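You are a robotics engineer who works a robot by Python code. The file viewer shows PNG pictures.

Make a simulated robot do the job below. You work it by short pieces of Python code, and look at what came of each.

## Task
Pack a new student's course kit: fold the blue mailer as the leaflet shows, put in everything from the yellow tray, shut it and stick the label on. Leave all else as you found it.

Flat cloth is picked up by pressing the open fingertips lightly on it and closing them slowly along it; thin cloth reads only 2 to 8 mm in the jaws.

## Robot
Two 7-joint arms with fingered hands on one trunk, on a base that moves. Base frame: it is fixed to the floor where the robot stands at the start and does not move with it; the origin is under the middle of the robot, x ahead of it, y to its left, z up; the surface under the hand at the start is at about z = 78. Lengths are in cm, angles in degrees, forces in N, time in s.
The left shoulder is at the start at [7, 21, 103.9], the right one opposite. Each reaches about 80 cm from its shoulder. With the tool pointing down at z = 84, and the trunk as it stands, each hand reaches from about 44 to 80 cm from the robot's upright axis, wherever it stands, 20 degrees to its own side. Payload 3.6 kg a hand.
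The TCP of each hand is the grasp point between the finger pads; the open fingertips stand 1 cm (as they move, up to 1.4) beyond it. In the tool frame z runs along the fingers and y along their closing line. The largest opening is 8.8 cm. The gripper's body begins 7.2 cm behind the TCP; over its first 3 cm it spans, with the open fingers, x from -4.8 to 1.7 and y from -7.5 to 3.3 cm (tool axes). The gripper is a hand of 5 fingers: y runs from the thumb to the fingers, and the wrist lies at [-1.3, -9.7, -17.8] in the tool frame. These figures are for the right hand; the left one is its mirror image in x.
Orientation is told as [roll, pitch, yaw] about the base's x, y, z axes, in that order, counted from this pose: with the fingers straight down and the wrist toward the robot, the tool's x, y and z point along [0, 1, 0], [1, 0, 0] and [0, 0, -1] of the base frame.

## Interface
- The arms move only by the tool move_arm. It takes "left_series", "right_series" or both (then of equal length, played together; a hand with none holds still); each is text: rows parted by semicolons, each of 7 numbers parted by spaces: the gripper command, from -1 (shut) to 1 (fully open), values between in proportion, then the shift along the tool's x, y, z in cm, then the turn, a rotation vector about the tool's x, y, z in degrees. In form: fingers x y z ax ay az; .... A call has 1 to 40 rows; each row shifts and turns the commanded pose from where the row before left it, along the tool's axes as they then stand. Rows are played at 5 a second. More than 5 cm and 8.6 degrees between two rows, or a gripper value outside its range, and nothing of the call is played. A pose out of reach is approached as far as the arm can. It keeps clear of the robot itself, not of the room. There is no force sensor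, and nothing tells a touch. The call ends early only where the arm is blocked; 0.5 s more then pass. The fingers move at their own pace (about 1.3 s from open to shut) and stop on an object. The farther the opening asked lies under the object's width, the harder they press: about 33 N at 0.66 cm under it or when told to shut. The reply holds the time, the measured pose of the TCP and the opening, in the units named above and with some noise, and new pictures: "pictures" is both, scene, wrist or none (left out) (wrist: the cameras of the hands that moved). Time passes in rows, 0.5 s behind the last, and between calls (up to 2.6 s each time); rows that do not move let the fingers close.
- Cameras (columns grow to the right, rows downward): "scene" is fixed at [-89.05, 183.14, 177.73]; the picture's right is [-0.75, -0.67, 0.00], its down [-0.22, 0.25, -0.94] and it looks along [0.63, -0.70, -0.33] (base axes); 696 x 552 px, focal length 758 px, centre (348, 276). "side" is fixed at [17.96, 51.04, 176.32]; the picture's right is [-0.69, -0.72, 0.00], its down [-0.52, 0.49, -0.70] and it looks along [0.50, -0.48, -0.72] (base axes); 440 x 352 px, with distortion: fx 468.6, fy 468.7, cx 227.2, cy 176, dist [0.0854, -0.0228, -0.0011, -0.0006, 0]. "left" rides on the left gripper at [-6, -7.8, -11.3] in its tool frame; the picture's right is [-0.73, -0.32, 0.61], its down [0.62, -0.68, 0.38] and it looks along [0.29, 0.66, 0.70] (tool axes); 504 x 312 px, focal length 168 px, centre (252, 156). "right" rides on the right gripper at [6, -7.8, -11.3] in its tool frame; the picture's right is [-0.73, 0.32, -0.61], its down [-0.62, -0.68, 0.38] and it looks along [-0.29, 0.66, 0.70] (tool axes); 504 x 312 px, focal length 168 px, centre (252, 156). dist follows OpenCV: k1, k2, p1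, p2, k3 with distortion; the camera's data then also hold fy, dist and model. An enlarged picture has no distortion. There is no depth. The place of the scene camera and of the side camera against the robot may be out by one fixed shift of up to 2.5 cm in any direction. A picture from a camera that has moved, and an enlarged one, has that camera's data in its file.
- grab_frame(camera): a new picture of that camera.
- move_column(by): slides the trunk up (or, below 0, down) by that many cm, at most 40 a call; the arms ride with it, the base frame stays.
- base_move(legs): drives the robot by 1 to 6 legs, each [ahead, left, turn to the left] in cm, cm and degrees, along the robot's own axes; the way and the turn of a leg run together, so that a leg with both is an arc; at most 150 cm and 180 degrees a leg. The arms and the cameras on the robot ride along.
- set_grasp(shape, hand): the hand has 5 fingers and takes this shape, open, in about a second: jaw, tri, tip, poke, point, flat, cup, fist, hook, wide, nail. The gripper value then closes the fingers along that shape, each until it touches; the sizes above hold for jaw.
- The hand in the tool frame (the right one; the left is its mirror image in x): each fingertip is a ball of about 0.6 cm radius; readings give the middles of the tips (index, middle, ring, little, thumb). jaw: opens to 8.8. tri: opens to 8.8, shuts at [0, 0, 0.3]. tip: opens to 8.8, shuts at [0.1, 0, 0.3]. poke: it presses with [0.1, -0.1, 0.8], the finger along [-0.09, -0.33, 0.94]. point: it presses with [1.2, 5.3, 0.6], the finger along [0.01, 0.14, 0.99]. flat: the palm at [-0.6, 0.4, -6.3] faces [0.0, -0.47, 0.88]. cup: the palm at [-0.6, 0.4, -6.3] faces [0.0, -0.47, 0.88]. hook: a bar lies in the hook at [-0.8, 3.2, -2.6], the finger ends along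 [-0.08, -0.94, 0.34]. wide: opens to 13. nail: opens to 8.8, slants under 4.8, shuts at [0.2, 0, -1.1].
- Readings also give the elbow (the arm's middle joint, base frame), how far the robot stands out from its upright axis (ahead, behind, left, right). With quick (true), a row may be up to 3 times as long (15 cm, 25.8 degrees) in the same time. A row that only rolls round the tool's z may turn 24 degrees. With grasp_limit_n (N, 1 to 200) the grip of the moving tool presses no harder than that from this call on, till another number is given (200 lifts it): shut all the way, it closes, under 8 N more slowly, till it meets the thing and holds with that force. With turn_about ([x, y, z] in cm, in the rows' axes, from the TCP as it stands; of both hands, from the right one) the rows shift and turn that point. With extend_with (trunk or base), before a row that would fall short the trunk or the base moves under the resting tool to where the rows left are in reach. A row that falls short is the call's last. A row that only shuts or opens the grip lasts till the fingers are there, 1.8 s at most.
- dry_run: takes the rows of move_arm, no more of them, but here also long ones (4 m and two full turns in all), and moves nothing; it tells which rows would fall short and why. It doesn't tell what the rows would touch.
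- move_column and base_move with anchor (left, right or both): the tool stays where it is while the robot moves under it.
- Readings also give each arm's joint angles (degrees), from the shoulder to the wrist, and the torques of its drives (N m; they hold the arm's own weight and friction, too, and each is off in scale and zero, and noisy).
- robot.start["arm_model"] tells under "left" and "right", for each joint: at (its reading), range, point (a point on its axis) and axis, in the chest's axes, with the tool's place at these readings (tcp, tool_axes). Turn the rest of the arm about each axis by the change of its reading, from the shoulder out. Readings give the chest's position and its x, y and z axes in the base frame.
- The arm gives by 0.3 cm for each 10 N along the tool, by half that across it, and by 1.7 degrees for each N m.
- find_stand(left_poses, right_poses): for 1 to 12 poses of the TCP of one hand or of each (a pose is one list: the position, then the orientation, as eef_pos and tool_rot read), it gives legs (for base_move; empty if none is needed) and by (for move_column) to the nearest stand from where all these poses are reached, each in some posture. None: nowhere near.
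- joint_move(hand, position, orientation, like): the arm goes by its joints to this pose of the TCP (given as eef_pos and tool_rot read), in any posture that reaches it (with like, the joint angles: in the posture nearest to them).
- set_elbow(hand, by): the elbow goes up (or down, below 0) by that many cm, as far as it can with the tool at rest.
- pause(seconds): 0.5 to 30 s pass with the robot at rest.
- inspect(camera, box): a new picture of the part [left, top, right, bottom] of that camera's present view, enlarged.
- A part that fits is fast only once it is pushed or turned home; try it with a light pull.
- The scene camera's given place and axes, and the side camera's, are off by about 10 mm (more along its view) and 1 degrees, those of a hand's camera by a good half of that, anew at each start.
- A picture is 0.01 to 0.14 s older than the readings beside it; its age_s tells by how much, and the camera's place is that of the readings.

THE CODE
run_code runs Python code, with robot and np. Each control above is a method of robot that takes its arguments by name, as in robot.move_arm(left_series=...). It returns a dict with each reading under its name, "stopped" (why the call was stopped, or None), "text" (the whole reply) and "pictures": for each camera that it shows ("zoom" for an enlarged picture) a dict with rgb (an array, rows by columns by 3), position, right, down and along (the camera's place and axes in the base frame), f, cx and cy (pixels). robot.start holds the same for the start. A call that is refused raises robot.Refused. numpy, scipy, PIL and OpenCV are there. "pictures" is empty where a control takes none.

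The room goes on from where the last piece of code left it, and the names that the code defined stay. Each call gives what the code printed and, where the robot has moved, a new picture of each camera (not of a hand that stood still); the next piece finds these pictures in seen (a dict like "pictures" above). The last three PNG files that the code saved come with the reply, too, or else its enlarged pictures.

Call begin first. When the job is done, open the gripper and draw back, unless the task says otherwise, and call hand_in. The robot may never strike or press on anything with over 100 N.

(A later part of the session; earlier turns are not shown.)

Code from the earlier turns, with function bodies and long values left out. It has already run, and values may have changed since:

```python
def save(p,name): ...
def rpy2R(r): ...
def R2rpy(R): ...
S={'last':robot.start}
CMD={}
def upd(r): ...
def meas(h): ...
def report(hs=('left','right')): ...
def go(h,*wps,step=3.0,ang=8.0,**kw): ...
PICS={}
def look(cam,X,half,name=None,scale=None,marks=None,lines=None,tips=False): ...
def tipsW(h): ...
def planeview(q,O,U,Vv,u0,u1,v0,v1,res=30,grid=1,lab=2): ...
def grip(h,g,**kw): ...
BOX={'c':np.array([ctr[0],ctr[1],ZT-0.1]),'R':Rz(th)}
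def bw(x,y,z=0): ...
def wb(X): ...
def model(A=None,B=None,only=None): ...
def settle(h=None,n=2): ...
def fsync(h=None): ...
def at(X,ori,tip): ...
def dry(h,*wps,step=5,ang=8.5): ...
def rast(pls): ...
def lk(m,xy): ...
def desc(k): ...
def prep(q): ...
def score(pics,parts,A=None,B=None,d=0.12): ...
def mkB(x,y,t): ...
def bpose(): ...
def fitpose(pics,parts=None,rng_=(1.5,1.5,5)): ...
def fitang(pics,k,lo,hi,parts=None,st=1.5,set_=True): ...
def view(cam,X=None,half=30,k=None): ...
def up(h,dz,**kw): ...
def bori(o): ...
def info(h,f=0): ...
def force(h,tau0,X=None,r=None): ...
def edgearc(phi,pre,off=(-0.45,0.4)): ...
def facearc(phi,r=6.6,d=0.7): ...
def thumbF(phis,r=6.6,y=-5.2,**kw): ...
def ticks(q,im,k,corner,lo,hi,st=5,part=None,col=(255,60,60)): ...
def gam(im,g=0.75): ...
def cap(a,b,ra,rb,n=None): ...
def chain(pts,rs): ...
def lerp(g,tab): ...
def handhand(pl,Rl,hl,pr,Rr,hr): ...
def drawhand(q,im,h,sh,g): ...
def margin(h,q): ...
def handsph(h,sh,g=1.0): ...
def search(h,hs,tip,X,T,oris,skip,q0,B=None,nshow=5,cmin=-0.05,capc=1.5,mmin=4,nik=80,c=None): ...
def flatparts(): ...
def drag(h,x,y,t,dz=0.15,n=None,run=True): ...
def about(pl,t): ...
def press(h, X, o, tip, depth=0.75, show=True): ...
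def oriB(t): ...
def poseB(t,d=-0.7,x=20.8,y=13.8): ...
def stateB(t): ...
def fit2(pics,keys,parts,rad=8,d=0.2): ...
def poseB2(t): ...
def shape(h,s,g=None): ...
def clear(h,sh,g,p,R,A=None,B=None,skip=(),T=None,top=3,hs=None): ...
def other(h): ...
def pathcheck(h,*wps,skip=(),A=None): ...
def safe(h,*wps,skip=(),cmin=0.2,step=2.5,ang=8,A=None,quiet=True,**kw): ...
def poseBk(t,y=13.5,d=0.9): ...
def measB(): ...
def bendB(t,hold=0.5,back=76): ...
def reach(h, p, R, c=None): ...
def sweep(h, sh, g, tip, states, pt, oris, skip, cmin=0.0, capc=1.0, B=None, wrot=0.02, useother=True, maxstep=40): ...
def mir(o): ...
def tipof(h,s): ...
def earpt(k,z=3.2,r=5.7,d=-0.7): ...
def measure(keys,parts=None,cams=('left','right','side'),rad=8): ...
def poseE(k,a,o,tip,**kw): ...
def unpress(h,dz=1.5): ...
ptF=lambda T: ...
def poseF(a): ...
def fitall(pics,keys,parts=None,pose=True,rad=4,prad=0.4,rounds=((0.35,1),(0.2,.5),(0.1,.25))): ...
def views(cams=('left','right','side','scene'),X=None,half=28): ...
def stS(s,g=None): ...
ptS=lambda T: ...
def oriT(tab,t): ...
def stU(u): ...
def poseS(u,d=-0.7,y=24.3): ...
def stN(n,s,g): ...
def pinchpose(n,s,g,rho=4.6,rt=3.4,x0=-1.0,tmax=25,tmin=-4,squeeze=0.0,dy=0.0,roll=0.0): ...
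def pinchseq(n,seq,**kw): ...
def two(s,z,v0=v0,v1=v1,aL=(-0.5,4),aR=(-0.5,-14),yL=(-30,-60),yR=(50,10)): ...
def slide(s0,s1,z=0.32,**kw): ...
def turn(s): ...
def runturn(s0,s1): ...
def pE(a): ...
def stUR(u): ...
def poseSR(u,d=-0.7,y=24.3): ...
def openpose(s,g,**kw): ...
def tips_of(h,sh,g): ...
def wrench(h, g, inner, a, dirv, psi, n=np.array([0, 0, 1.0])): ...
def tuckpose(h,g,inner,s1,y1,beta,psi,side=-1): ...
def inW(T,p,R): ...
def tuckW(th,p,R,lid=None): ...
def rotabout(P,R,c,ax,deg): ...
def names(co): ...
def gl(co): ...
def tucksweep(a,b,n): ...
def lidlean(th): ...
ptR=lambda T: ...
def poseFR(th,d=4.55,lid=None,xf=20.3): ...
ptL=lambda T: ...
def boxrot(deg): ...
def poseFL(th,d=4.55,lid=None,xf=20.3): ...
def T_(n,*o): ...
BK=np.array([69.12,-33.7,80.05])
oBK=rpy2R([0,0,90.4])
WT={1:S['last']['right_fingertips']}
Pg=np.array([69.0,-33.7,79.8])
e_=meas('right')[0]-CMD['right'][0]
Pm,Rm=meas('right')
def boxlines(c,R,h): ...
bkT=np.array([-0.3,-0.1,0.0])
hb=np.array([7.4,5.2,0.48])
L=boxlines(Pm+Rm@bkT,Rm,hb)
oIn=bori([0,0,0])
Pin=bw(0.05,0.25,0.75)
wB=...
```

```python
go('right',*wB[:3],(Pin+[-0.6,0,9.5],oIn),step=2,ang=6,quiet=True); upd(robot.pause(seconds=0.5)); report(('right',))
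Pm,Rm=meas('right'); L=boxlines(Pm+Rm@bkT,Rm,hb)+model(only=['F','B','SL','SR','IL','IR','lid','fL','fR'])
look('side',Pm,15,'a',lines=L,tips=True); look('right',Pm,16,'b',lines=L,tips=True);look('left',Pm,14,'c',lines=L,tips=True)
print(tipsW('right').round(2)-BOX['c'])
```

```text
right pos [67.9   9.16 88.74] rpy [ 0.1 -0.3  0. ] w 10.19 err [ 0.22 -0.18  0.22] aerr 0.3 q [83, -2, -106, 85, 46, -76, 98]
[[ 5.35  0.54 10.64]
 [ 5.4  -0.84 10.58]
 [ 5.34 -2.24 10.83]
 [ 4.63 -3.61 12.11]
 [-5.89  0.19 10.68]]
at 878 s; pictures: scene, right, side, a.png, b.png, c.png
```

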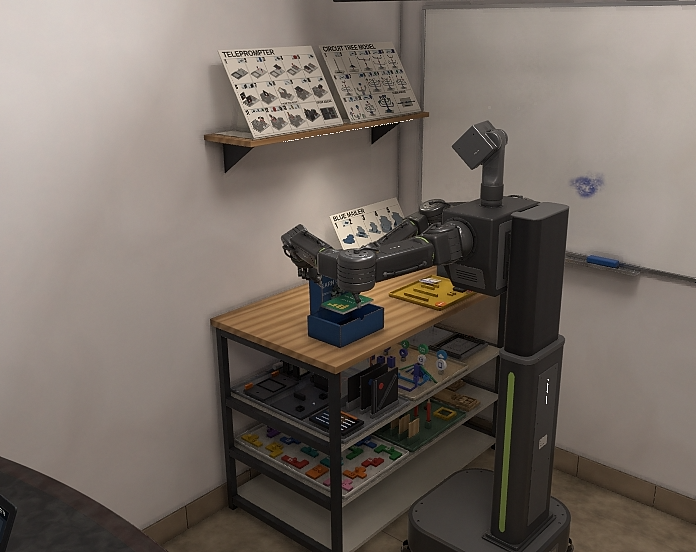

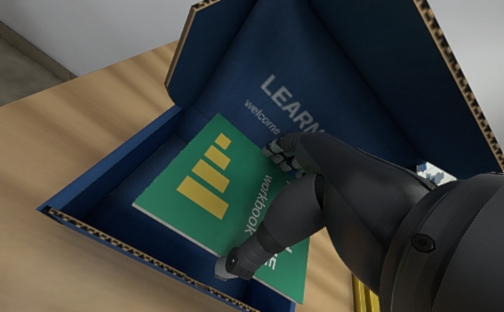

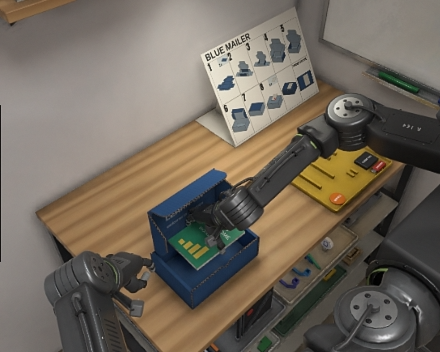

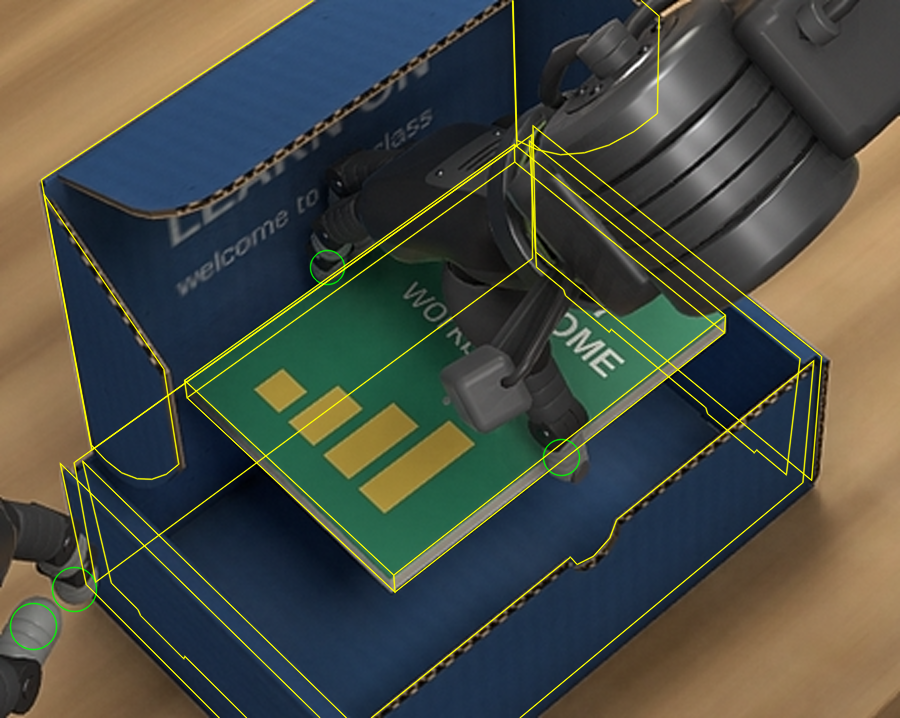

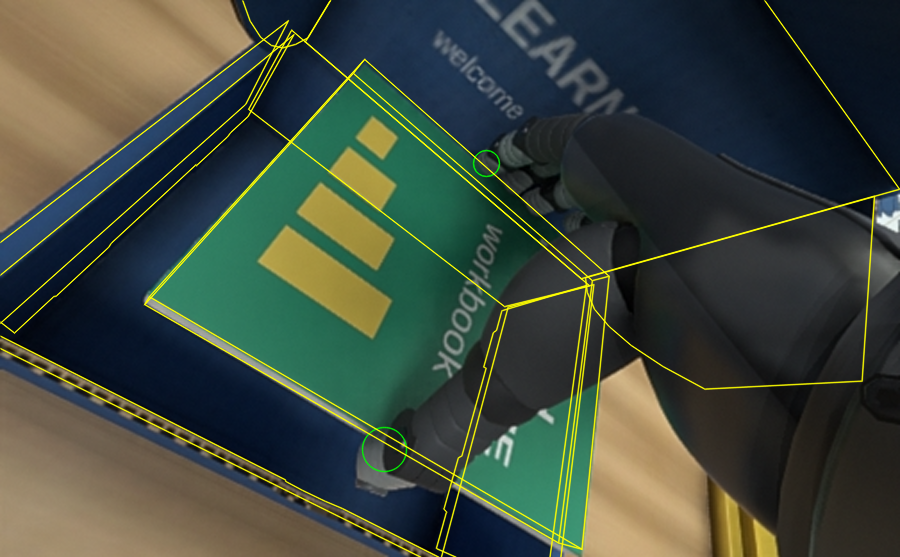

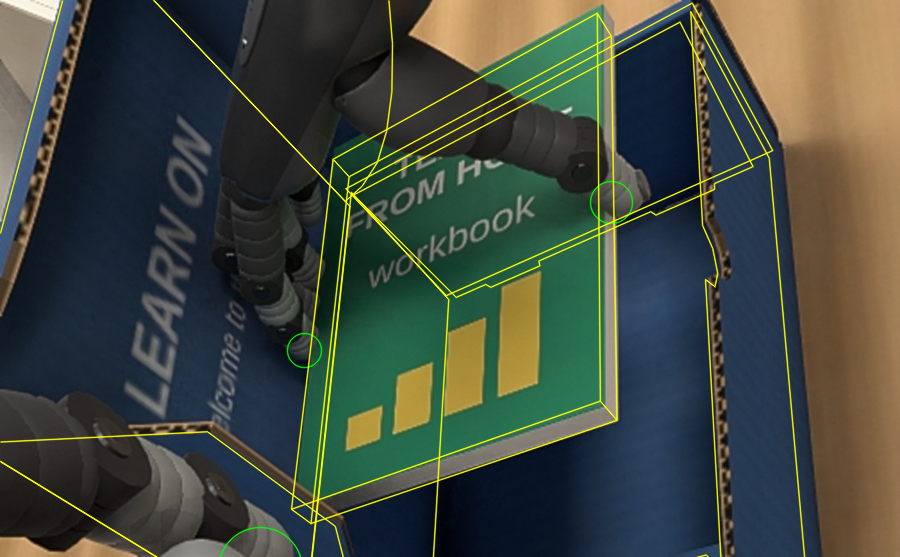

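```python
BOX.update(mkB(68.0,9.1,-0.1))
P=CMD['right'][0].copy(); P[0]+=0.05
go('right',([P[0],P[1],BOX['c'][2]+4.0],None),step=1.2,quiet=True); report(('right',))
e_=meas('right')[0]-CMD['right'][0]
go('right',([P[0],P[1],BOX['c'][2]+0.85-e_[2]],None),step=0.8,quiet=True); report(('right',)); print((tipsW('right')-BOX['c']).round(2))
Pm,Rm=meas('right'); L=model(only=['F','B','SL','SR','IL','IR','lid','fL','fR'])
look('side',Pm,15,'a',lines=L,tips=True); look('right',Pm,16,'b',lines=L,tips=True);look('left',Pm,14,'c',lines=L,tips=True)
```

```text
right pos [67.97  9.15 82.51] rpy [ 0.1 -0.3  0. ] w 10.18 err [ 0.24 -0.19  0.24] aerr 0.3 q [70, -2, -101, 78, 33, -76, 93]
right pos [67.83  9.31 78.92] rpy [ 0.1 -0.3  0. ] w 10.18 err [ 0.1  -0.03  0.04] aerr 0.3 q [61, -3, -96, 73, 25, -74, 89]
[[ 5.51  0.68  0.82]
 [ 5.56 -0.7   0.76]
 [ 5.43 -2.09  1.  ]
 [ 4.79 -3.47  2.29]
 [-5.78  0.19  0.78]]
at 882 s; pictures: scene, right, side, a.png, b.png, c.png
```

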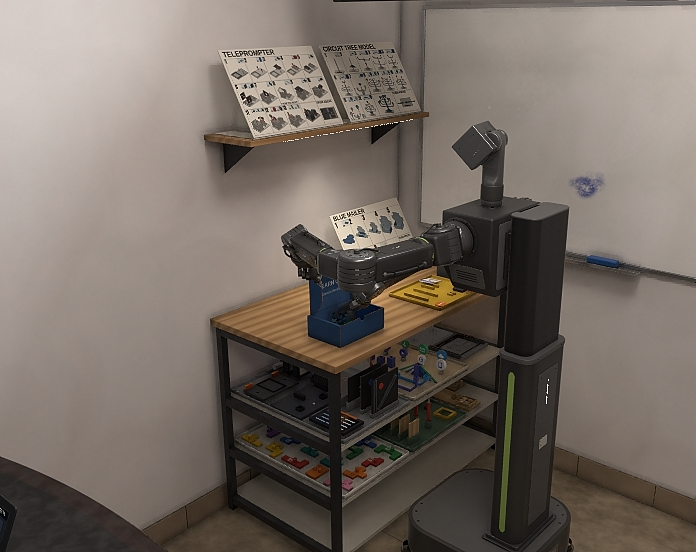

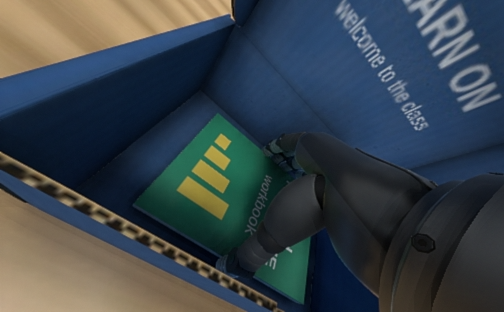

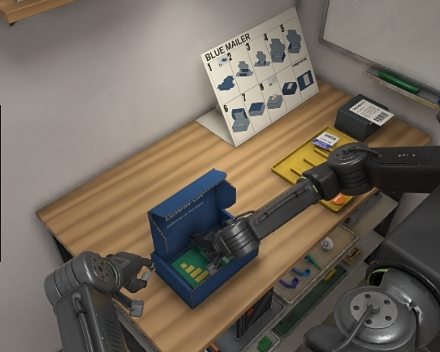

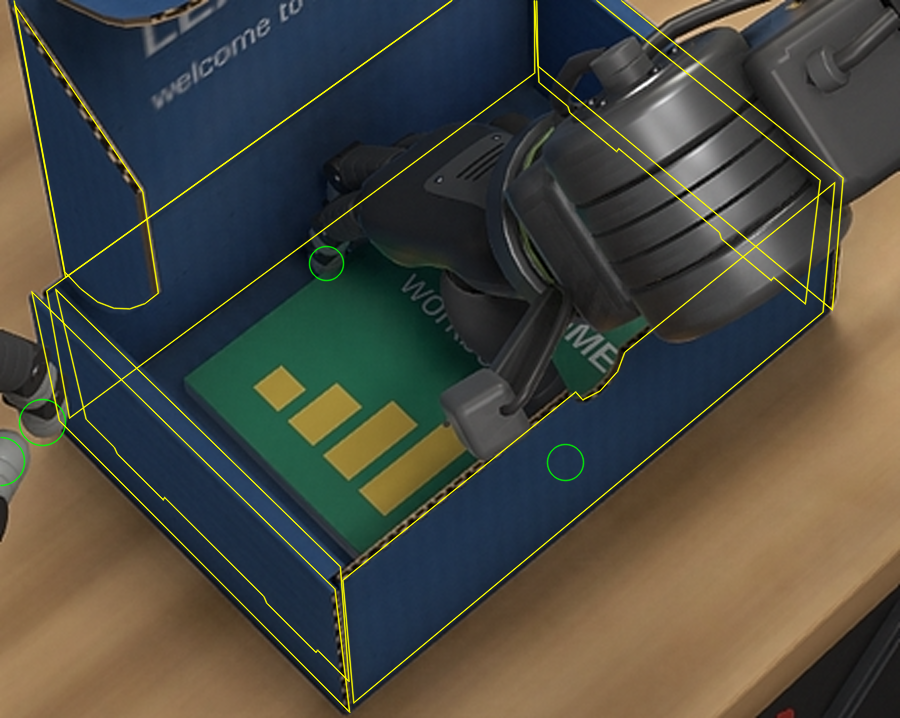

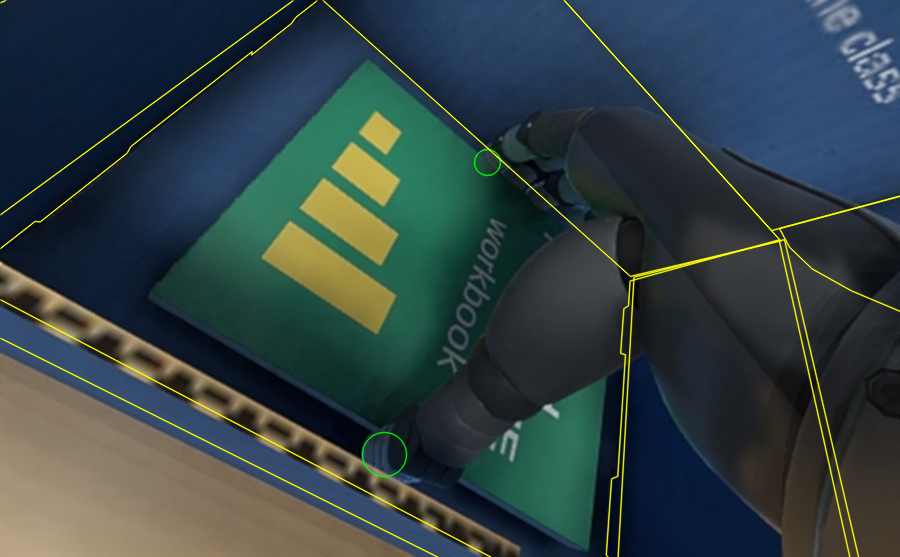

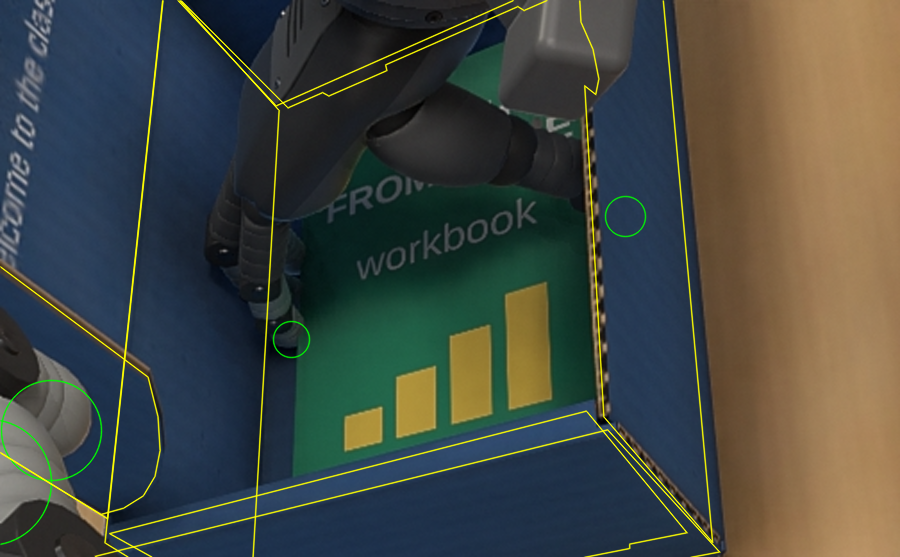

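```python
go('right',(None,None,0.66,3),quiet=True); upd(robot.pause(seconds=0.5)); print(S['last']['right_gripper_width'],(tipsW('right')-BOX['c']).round(2))
go('right',(CMD['right'][0]+[0,0,1.8],None),step=0.6,quiet=True)
go('right',(None,None,0.4,2),(CMD['right'][0]+[-0.5,0,8],None),(CMD['right'][0]+[-8,-3,10],None),step=2,quiet=True)
X=bw(0,0,4); look('side',X,15,'a',lines=model(only=['F','B','SL','SR','IL','IR','lid','fL','fR'])); look('left',X,14,'b')
```

```text
10.66 [[ 5.83  0.71  1.08]
 [ 5.86 -0.73  0.96]
 [ 5.79 -2.21  1.28]
 [ 5.5  -3.39  3.01]
 [-6.19  0.26  1.05]]
at 890 s; pictures: scene, right, side, a.png, b.png
```

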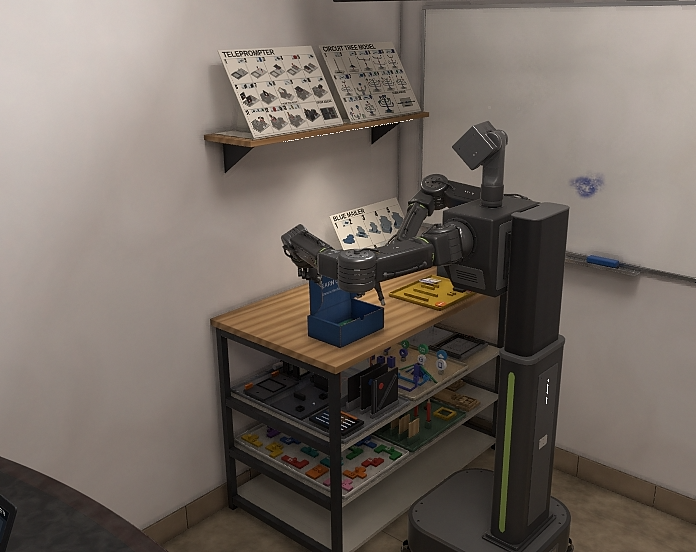

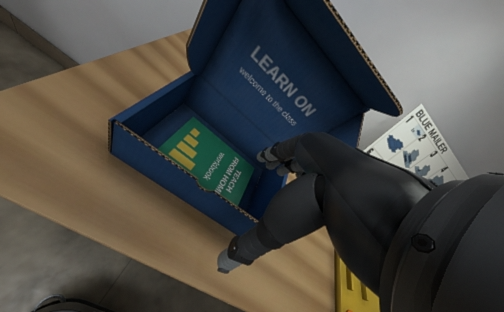

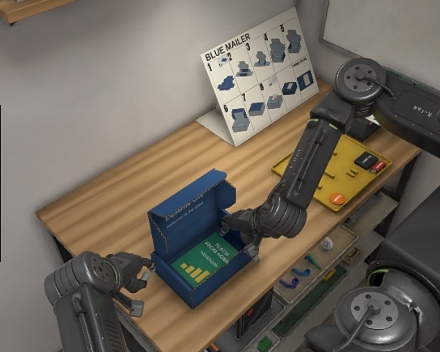

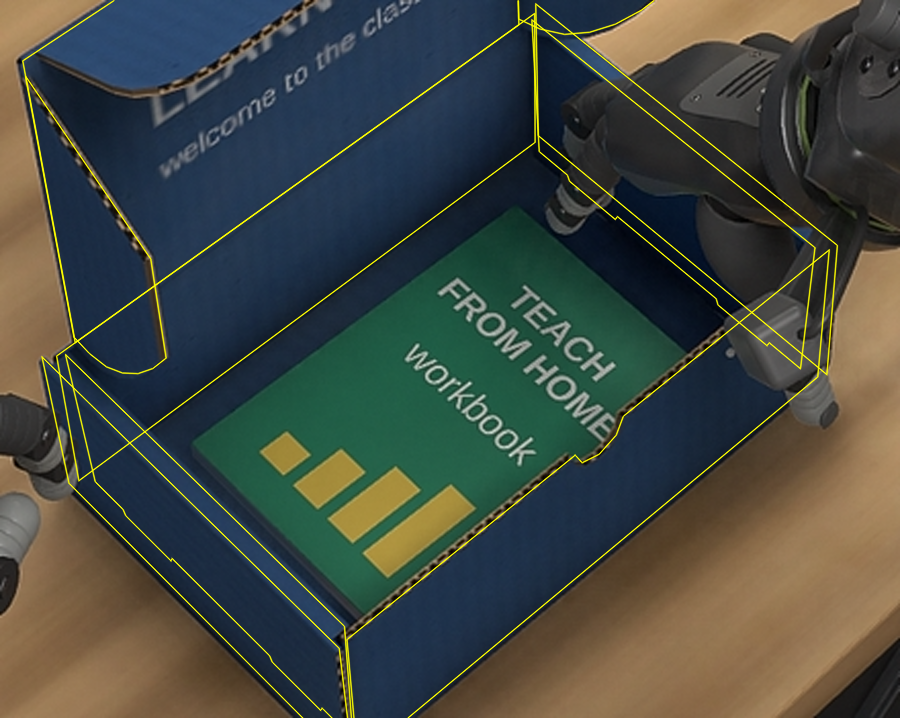

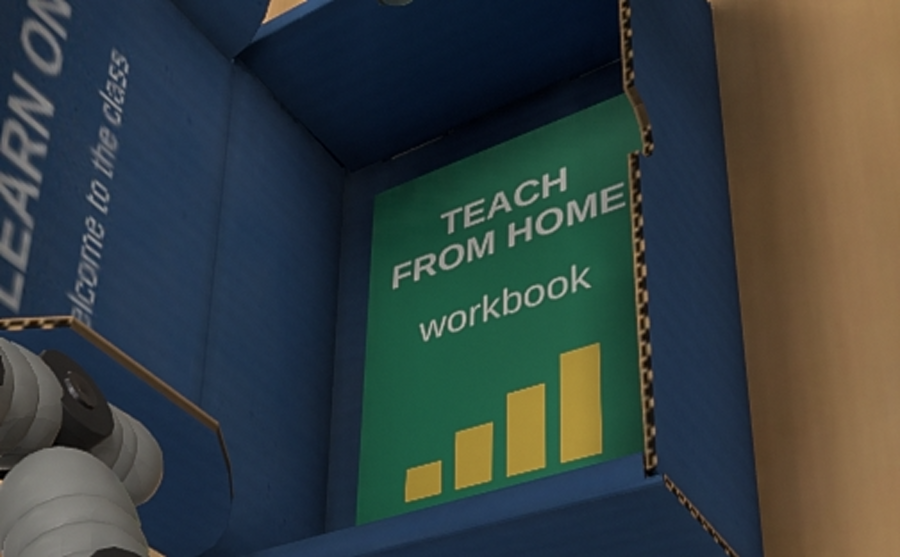

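```python
pa,pb,pc,pd=map(np.array,[(77.2,-43.25,80.44),(71.72,-43.98,80.49),(72.92,-52.35,79.03),(78.35,-51.65,78.9)])
u=(pa+pd-pb-pc); u/=np.linalg.norm(u); v=(pa+pb-pc-pd); v-=u*(v@u); v/=np.linalg.norm(v); oPS=np.c_[v,u,np.cross(v,u)]; cPS=(pa+pb+pc+pd)/4-[0,0,0.1]
print(R2rpy(oPS),cPS)
safe('right',(np.array([61,-14,92.]),rpy2R([0,0,10])),(np.array([68,-38,90.]),rpy2R([5,0,8])))
shape('right','tri',1); grip('right',0.5,grasp_limit_n=200)
Pps=cPS+v*0.6+oPS@[0,0,0.25-0.3]
safe('right',(Pps+[0,0,4],oPS),cmin=-2); upd(robot.pause(seconds=0.4)); report(('right',)); print(S['last']['right_fingertips'])
L=[np.array([pa,pb,pc,pd,pa])]
look('side',cPS+[0,0,2],8,'a',lines=L,tips=True); look('right',cPS,8,'b',lines=L,tips=True); look('side',np.array([67,-40,79]),20,'c')
```

```text
[10.04  0.94  7.47] [ 75.05 -47.81  79.62]
path right (1.99, 'f1', 'fR', '11/66') other hand (16.9, 'cam', 't0')
dry right 11 ok
path right (1.23, 't1', 'tray', '19/19') other hand (60.4, 'cam', 't0')
dry right 3 ok
Traceback (most recent call last):
  File "code142", line 7, in <module>
    safe('right',(Pps+[0,0,4],oPS),cmin=-2); upd(robot.pause(seconds=0.4)); report(('right',)); print(S['last']['right_fingertips'])
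                                                 ~~~~~~~~~~~^^^^^^^^^^^^^
Refused: 0.4 is not a number from 0.5 to 30
at 901 s; pictures: scene, right, side
```

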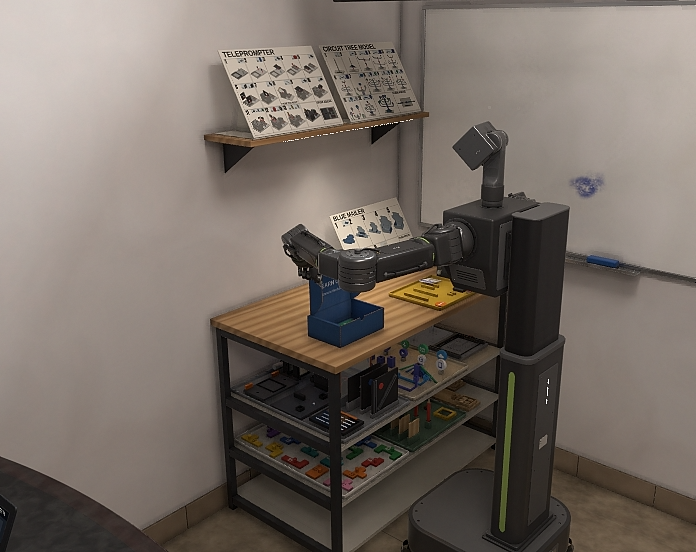

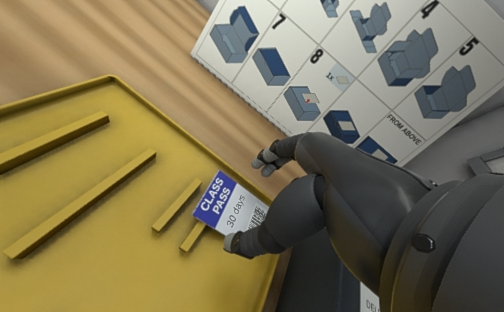

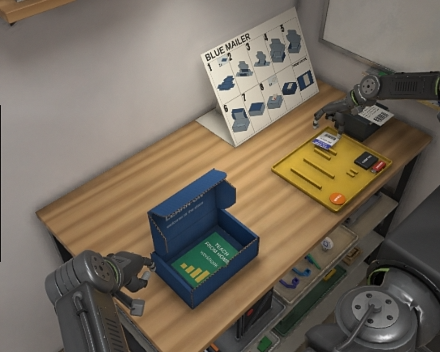

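```python
upd(robot.pause(seconds=0.5)); report(('right',)); print(S['last']['right_fingertips'])
L=[np.array([pa,pb,pc,pd,pa])]
look('side',cPS+[0,0,2],8,'a',lines=L,tips=True); look('right',cPS,8,'b',lines=L,tips=True); look('side',np.array([67,-40,79]),20,'c')
print(clear('right','tri',0.5,Pps,oPS,skip=[('*','tray')]))
```

```text
right pos [ 74.94 -47.18  83.81] rpy [10.2  0.7  7.7] w 6.49 err [-0.03  0.05  0.04] aerr 0.4 q [77, 61, -106, 61, 126, -30, -26]
[[0.65, 3.85, 0.36], [-0.74, 3.89, 0.24], [-2.12, -0.61, -4.63], [-3.1, -0.73, -5.23], [-0.01, -3.9, 0.16]]
[(0.43, 't1', 'table'), (1.54, 'palm', 'disp'), (13.09, 'f1', 'leaf')]
at 901 s; pictures: scene, side, a.png, b.png, c.png
```

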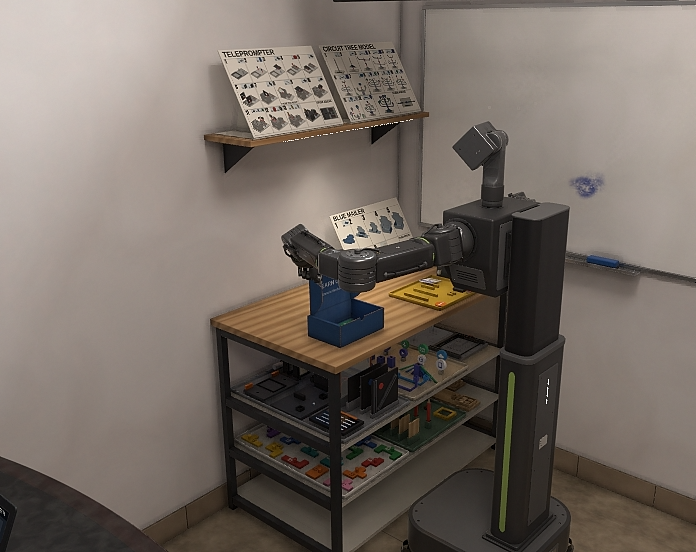

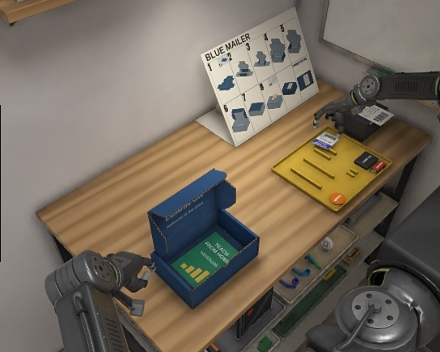

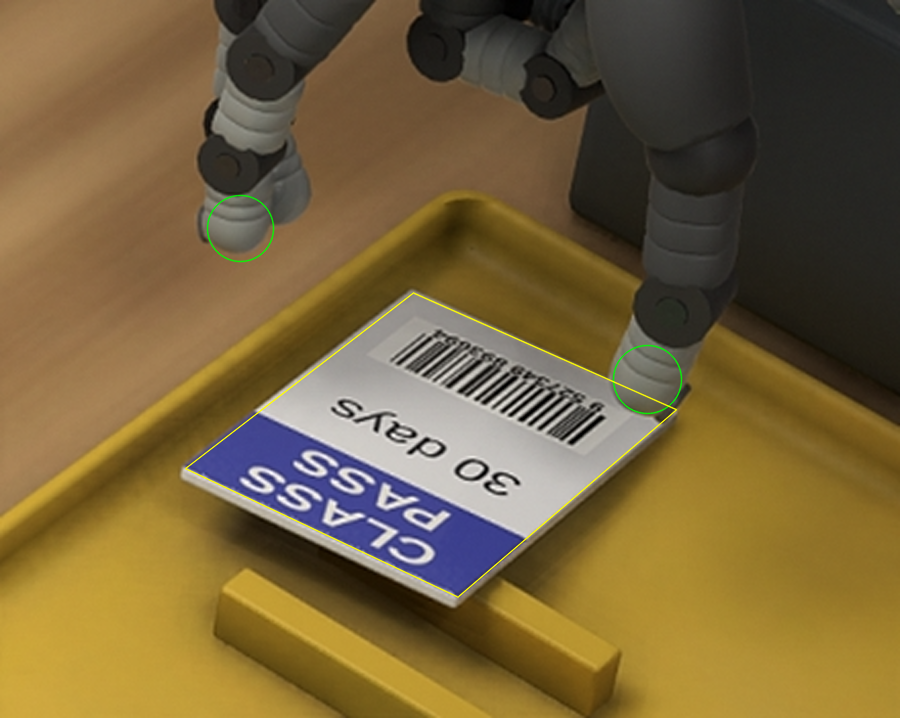

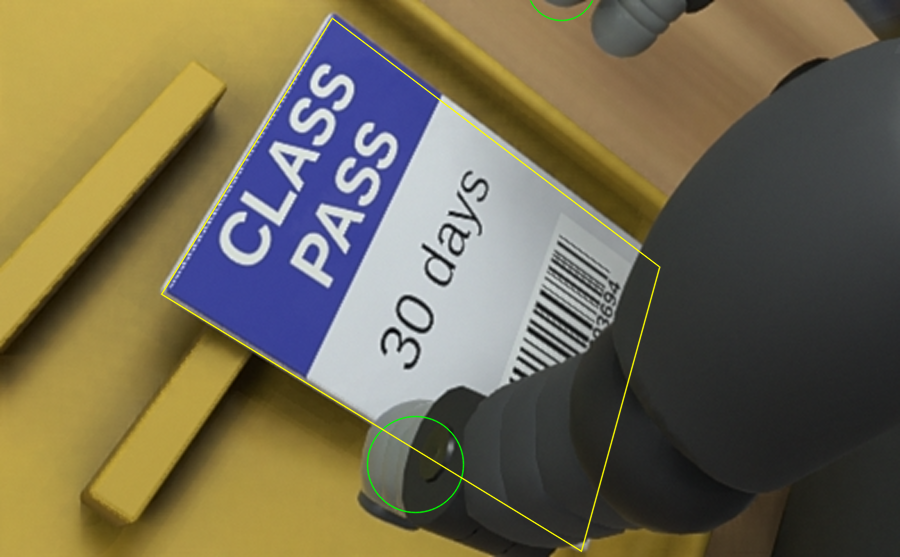

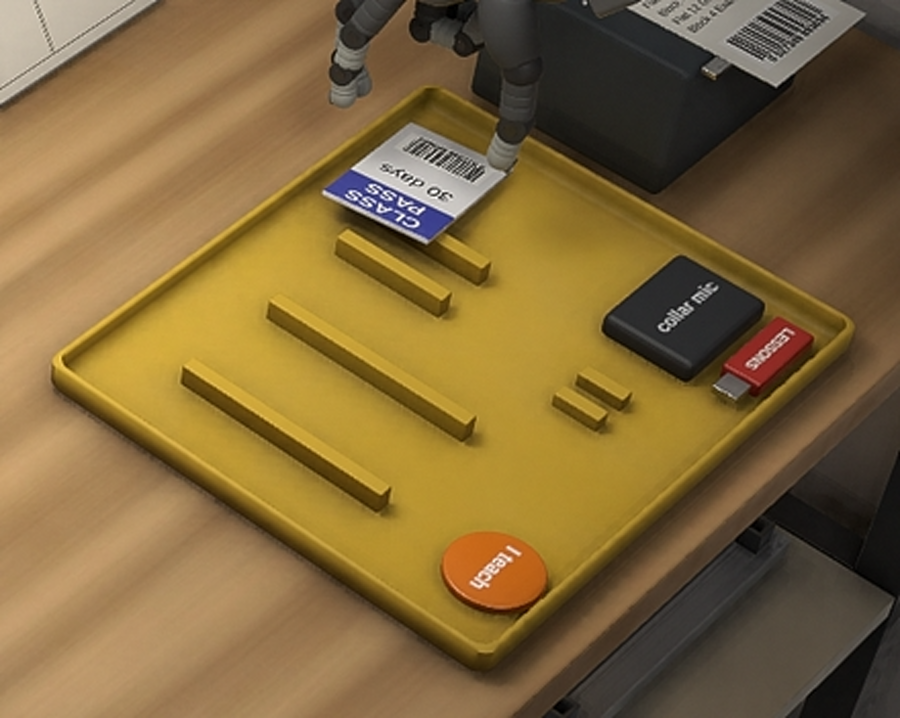

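```python
go('right',(Pps-[0,0,0.1],oPS),step=1,quiet=True); report(('right',)); print(tipsW('right').round(2))
go('right',(None,None,0.0,6),quiet=True,grasp_limit_n=5); upd(robot.pause(seconds=1.0)); report(('right',)); print(tipsW('right').round(2))
look('side',cPS+[0,0,1],7,'a',lines=L,tips=True)
go('right',(CMD['right'][0]+[0,0,2.4],None),step=0.8,quiet=True); report(('right',)); print(S['last']['right_fingertips'])
look('side',cPS+[0,0,3],7,'b',tips=True); look('right',cPS+[0,0,2],8,'c',tips=True)
```

```text
right pos [ 75.25 -47.18  80.6 ] rpy [ 9.9 -0.5  7.5] w 6.39 err [0.28 0.05 0.93] aerr 1.4 q [69, 58, -100, 54, 130, -29, -33]
[[ 78.98 -45.98  80.39]
 [ 79.12 -47.22  80.37]
 [ 74.99 -50.12  84.79]
 [ 75.   -51.2   85.21]
 [ 71.38 -47.67  80.41]]
right pos [ 75.29 -47.14  80.61] rpy [ 9.9 -0.3  7.4] w 4.65 err [0.32 0.09 0.94] aerr 1.2 q [69, 58, -100, 54, 130, -29, -33]
[[ 77.91 -46.05  80.48]
 [ 79.04 -47.31  80.37]
 [ 75.16 -50.16  85.44]
 [ 75.31 -51.25  85.78]
 [ 72.71 -47.44  80.38]]
right pos [ 75.03 -47.22  82.26] rpy [10.1  0.9  7.6] w 4.27 err [0.06 0.01 0.19] aerr 0.2 q [73, 60, -102, 58, 126, -30, -28]
[[0.71, 2.74, 0.27], [-0.88, 2.98, 0.31], [-2.12, -0.53, -5.12], [-3.13, -0.58, -5.53], [-0.02, -2.51, 0.12]]
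at 908 s; pictures: scene, right, side, a.png, b.png, c.png
```

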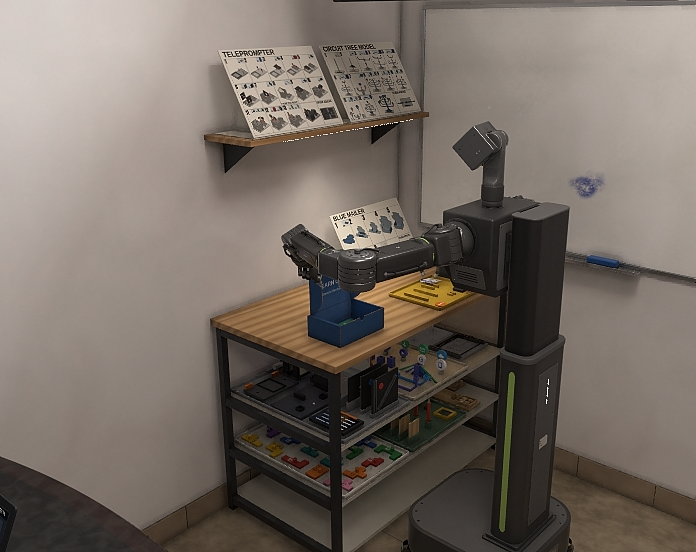

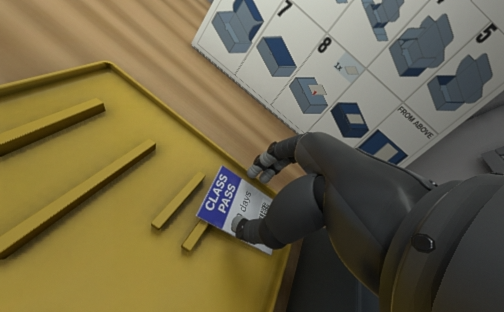

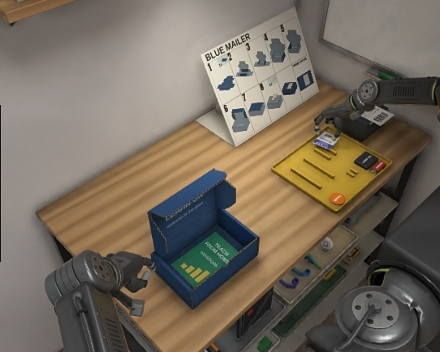

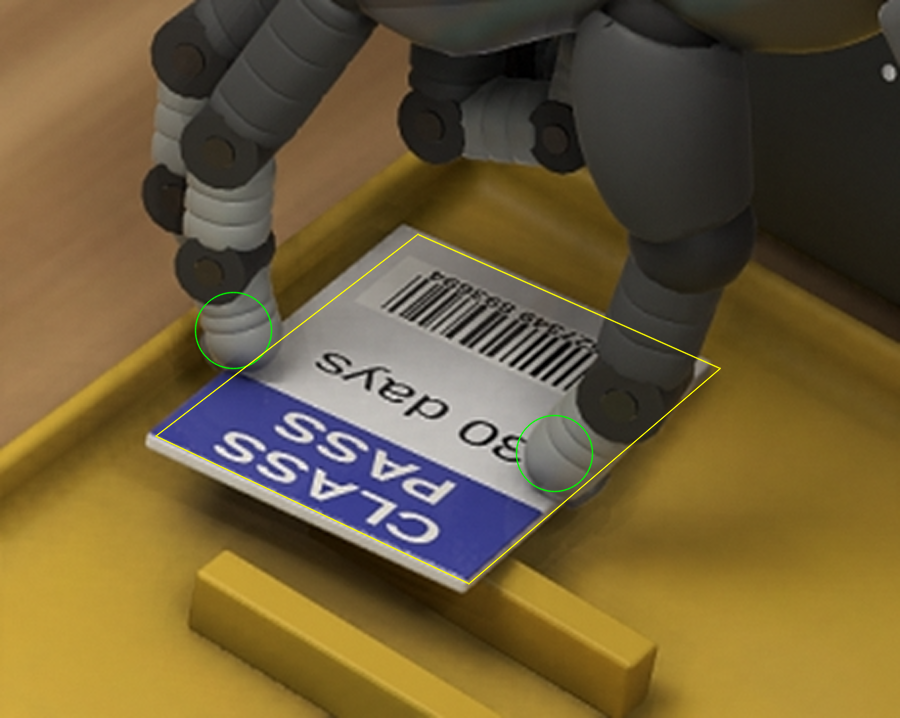

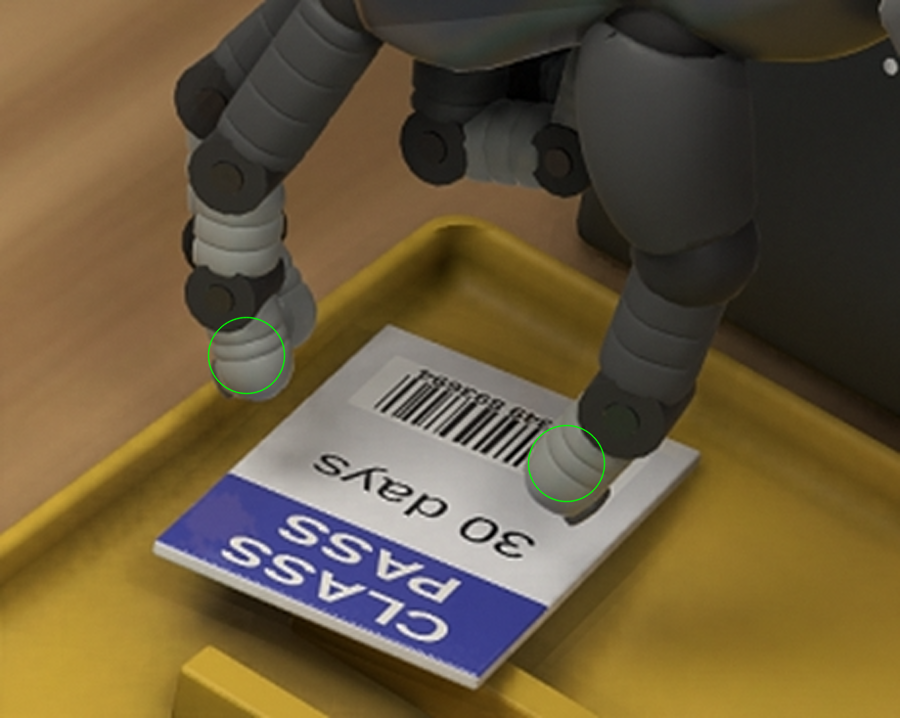

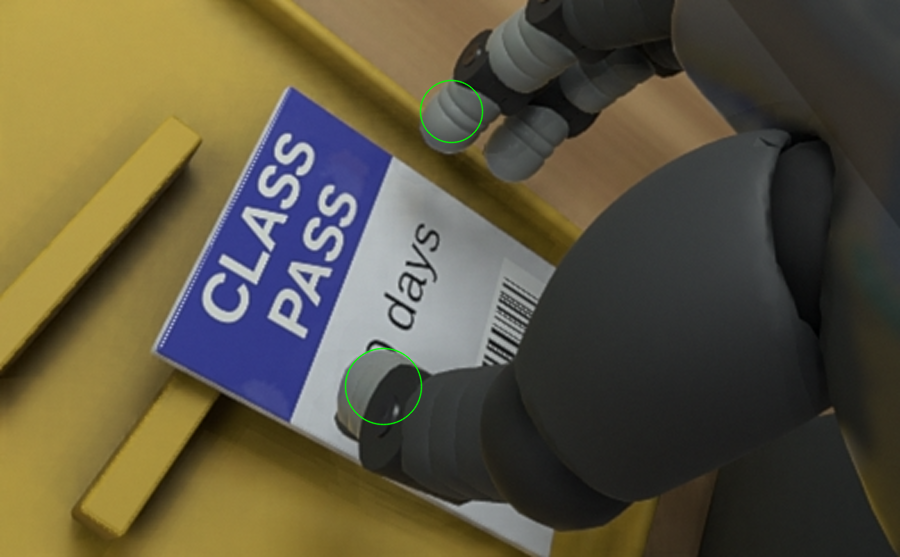

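```python
go('right',(CMD['right'][0]+[-3,-3,5],rpy2R([0,0,10]),0.5),quiet=True); upd(robot.pause(seconds=0.5))
look('side',np.array([76,-48,79.5]),8,'s2',scale=2.0); look('right',np.array([76,-48,79.5]),8,'t6',scale=2.0)
a=planeview(PICS['t6'],[0,0,79.7],[0,-1,0],[-1,0,0],41,56,-82,-68,res=50,grid=1,lab=1)
b=planeview(PICS['s2'],[0,0,79.7],[0,-1,0],[-1,0,0],41,56,-82,-68,res=50,grid=1,lab=1)
save(np.hstack([a,b]),'a.png')
```

```text
at 909 s; pictures: scene, right, side, s2.png, t6.png, a.png
```

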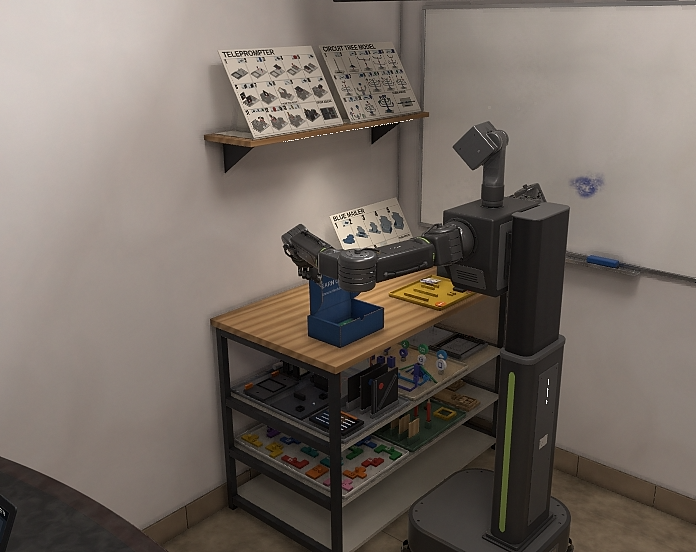

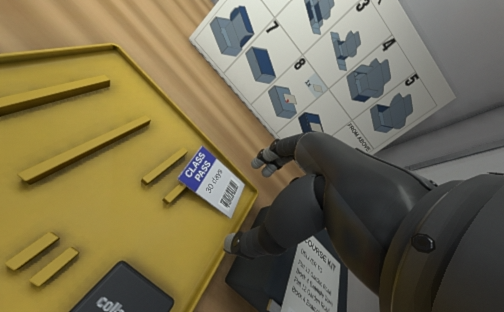

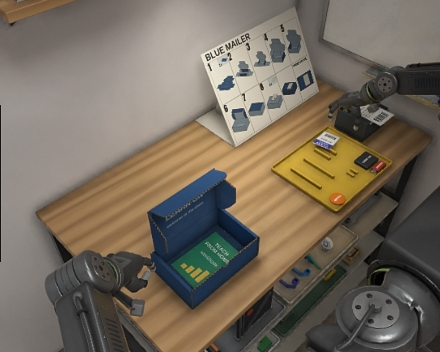

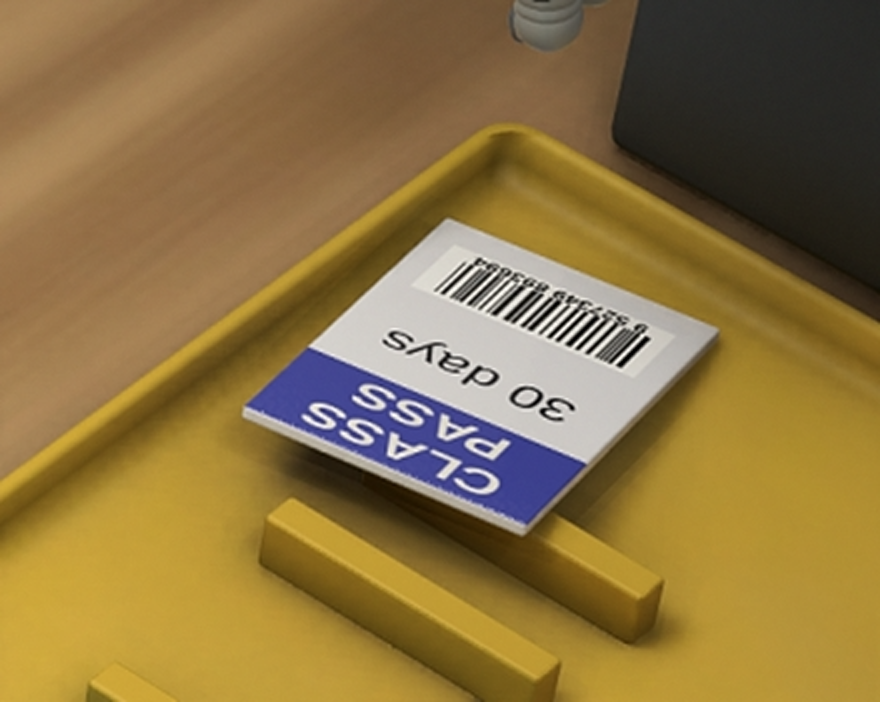

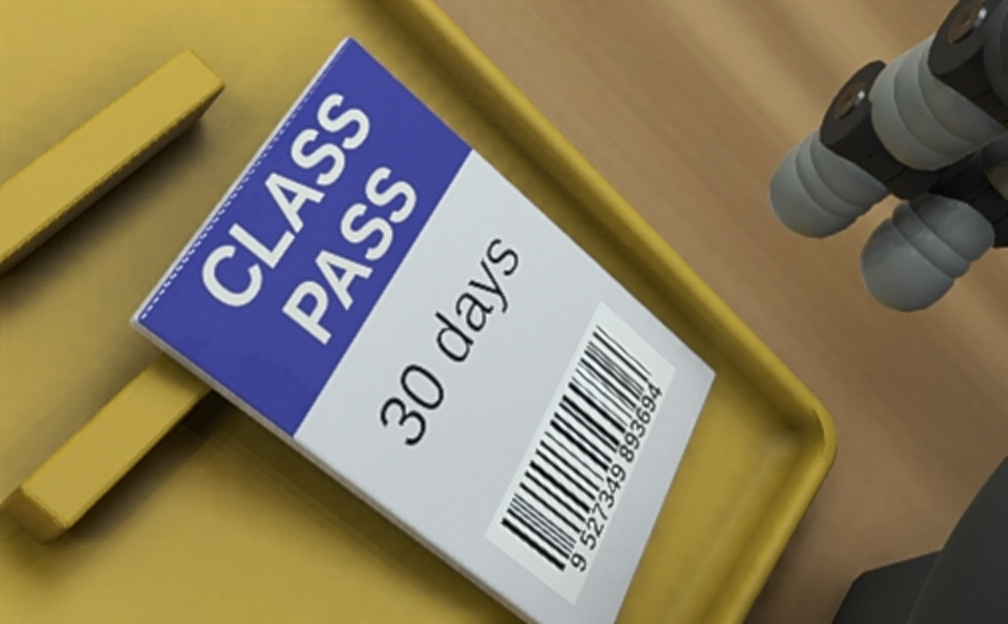

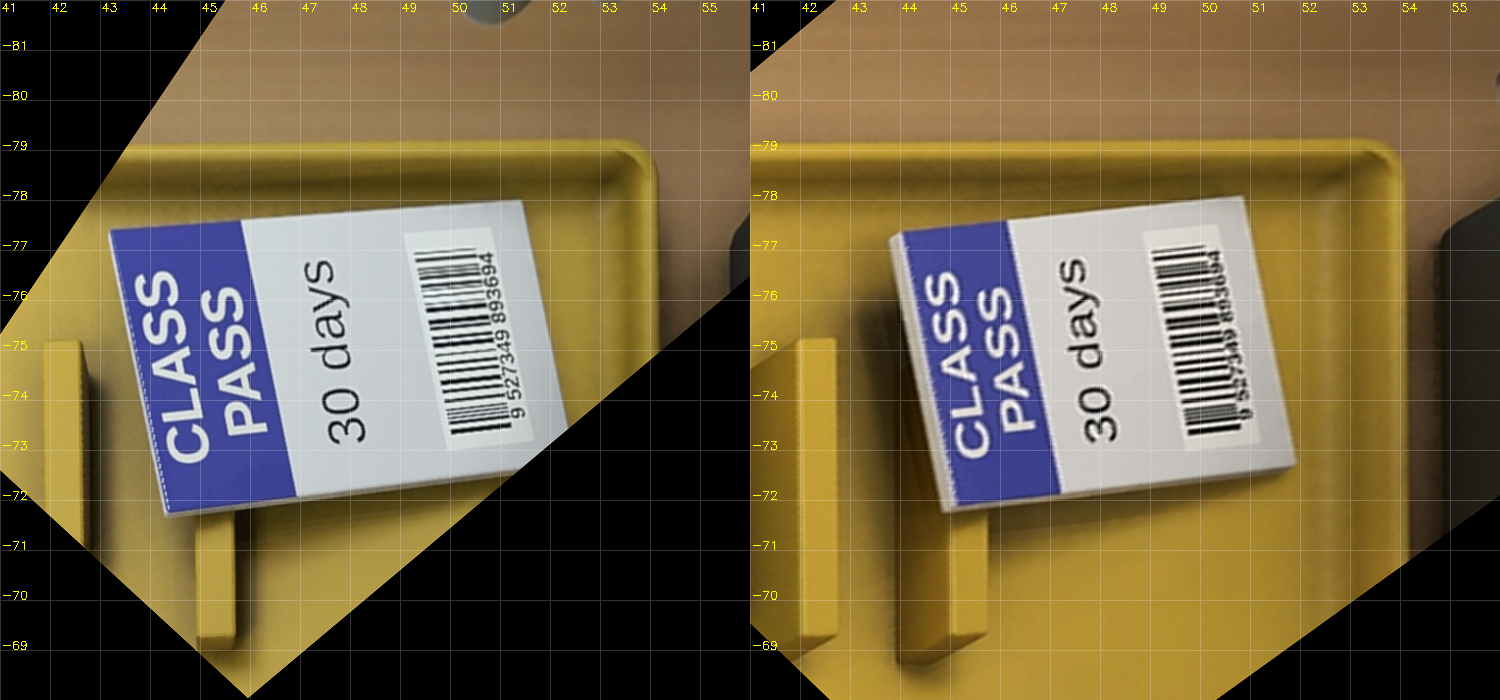

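```python
oD=rpy2R([-15,10,10]); grip('right',0.8); upd(robot.pause(seconds=0.6)); tI=np.array(S['last']['right_fingertips'][0]); print(S['last']['right_fingertips'])
go('right',at([78.45,-44.1,83],oD,tI),quiet=True); upd(robot.pause(seconds=0.5)); e_=tipsW('right')[0]-[78.45,-44.1,83]; print(e_)
go('right',at(np.array([78.45,-44.1,80.45])-e_,oD,tI),step=0.8,quiet=True); print(tipsW('right').round(2)); report(('right',))
look('side',np.array([76,-46,80]),7,'a',tips=True)
go('right',at(np.array([77.7,-44.1,80.35])-e_,oD,tI),at(np.array([76.1,-44.3,80.25])-e_,oD,tI),step=0.4,quiet=True); print(tipsW('right').round(2))
go('right',at(np.array([76.5,-44.2,80.4])-e_,oD,tI),at(np.array([76.5,-44.2,84])-e_,oD,tI),(np.array([72,-50,87.]),rpy2R([0,0,10]),0.5),quiet=True); upd(robot.pause(seconds=0.5))
look('side',np.array([74.5,-48,79.5]),8,'s2',scale=2.0); look('right',np.array([74.5,-48,79.5]),9,'t6',scale=2.0)
```

```text
[[0.8, 4.61, 0.32], [-0.74, 4.53, 0.28], [-2.03, -0.62, -4.64], [-3.03, -0.62, -5.27], [0.02, -4.67, 0.2]]
[ 0.2  -0.03  0.12]
[[ 78.39 -44.05  80.49]
 [ 78.73 -45.59  80.91]
 [ 74.49 -46.19  86.82]
 [ 74.77 -46.95  87.68]
 [ 69.56 -46.31  82.38]]
right pos [ 74.12 -45.49  81.78] rpy [-15.1   9.8   9.8] w 7.73 err [0.14 0.03 0.14] aerr 0.3 q [89, 55, -125, 75, 70, -32, 23]
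[[ 76.01 -44.29  80.18]
 [ 76.35 -45.83  80.6 ]
 [ 72.11 -46.43  86.51]
 [ 72.39 -47.19  87.37]
 [ 67.18 -46.55  82.07]]
at 918 s; pictures: scene, right, side, a.png, s2.png, t6.png
```

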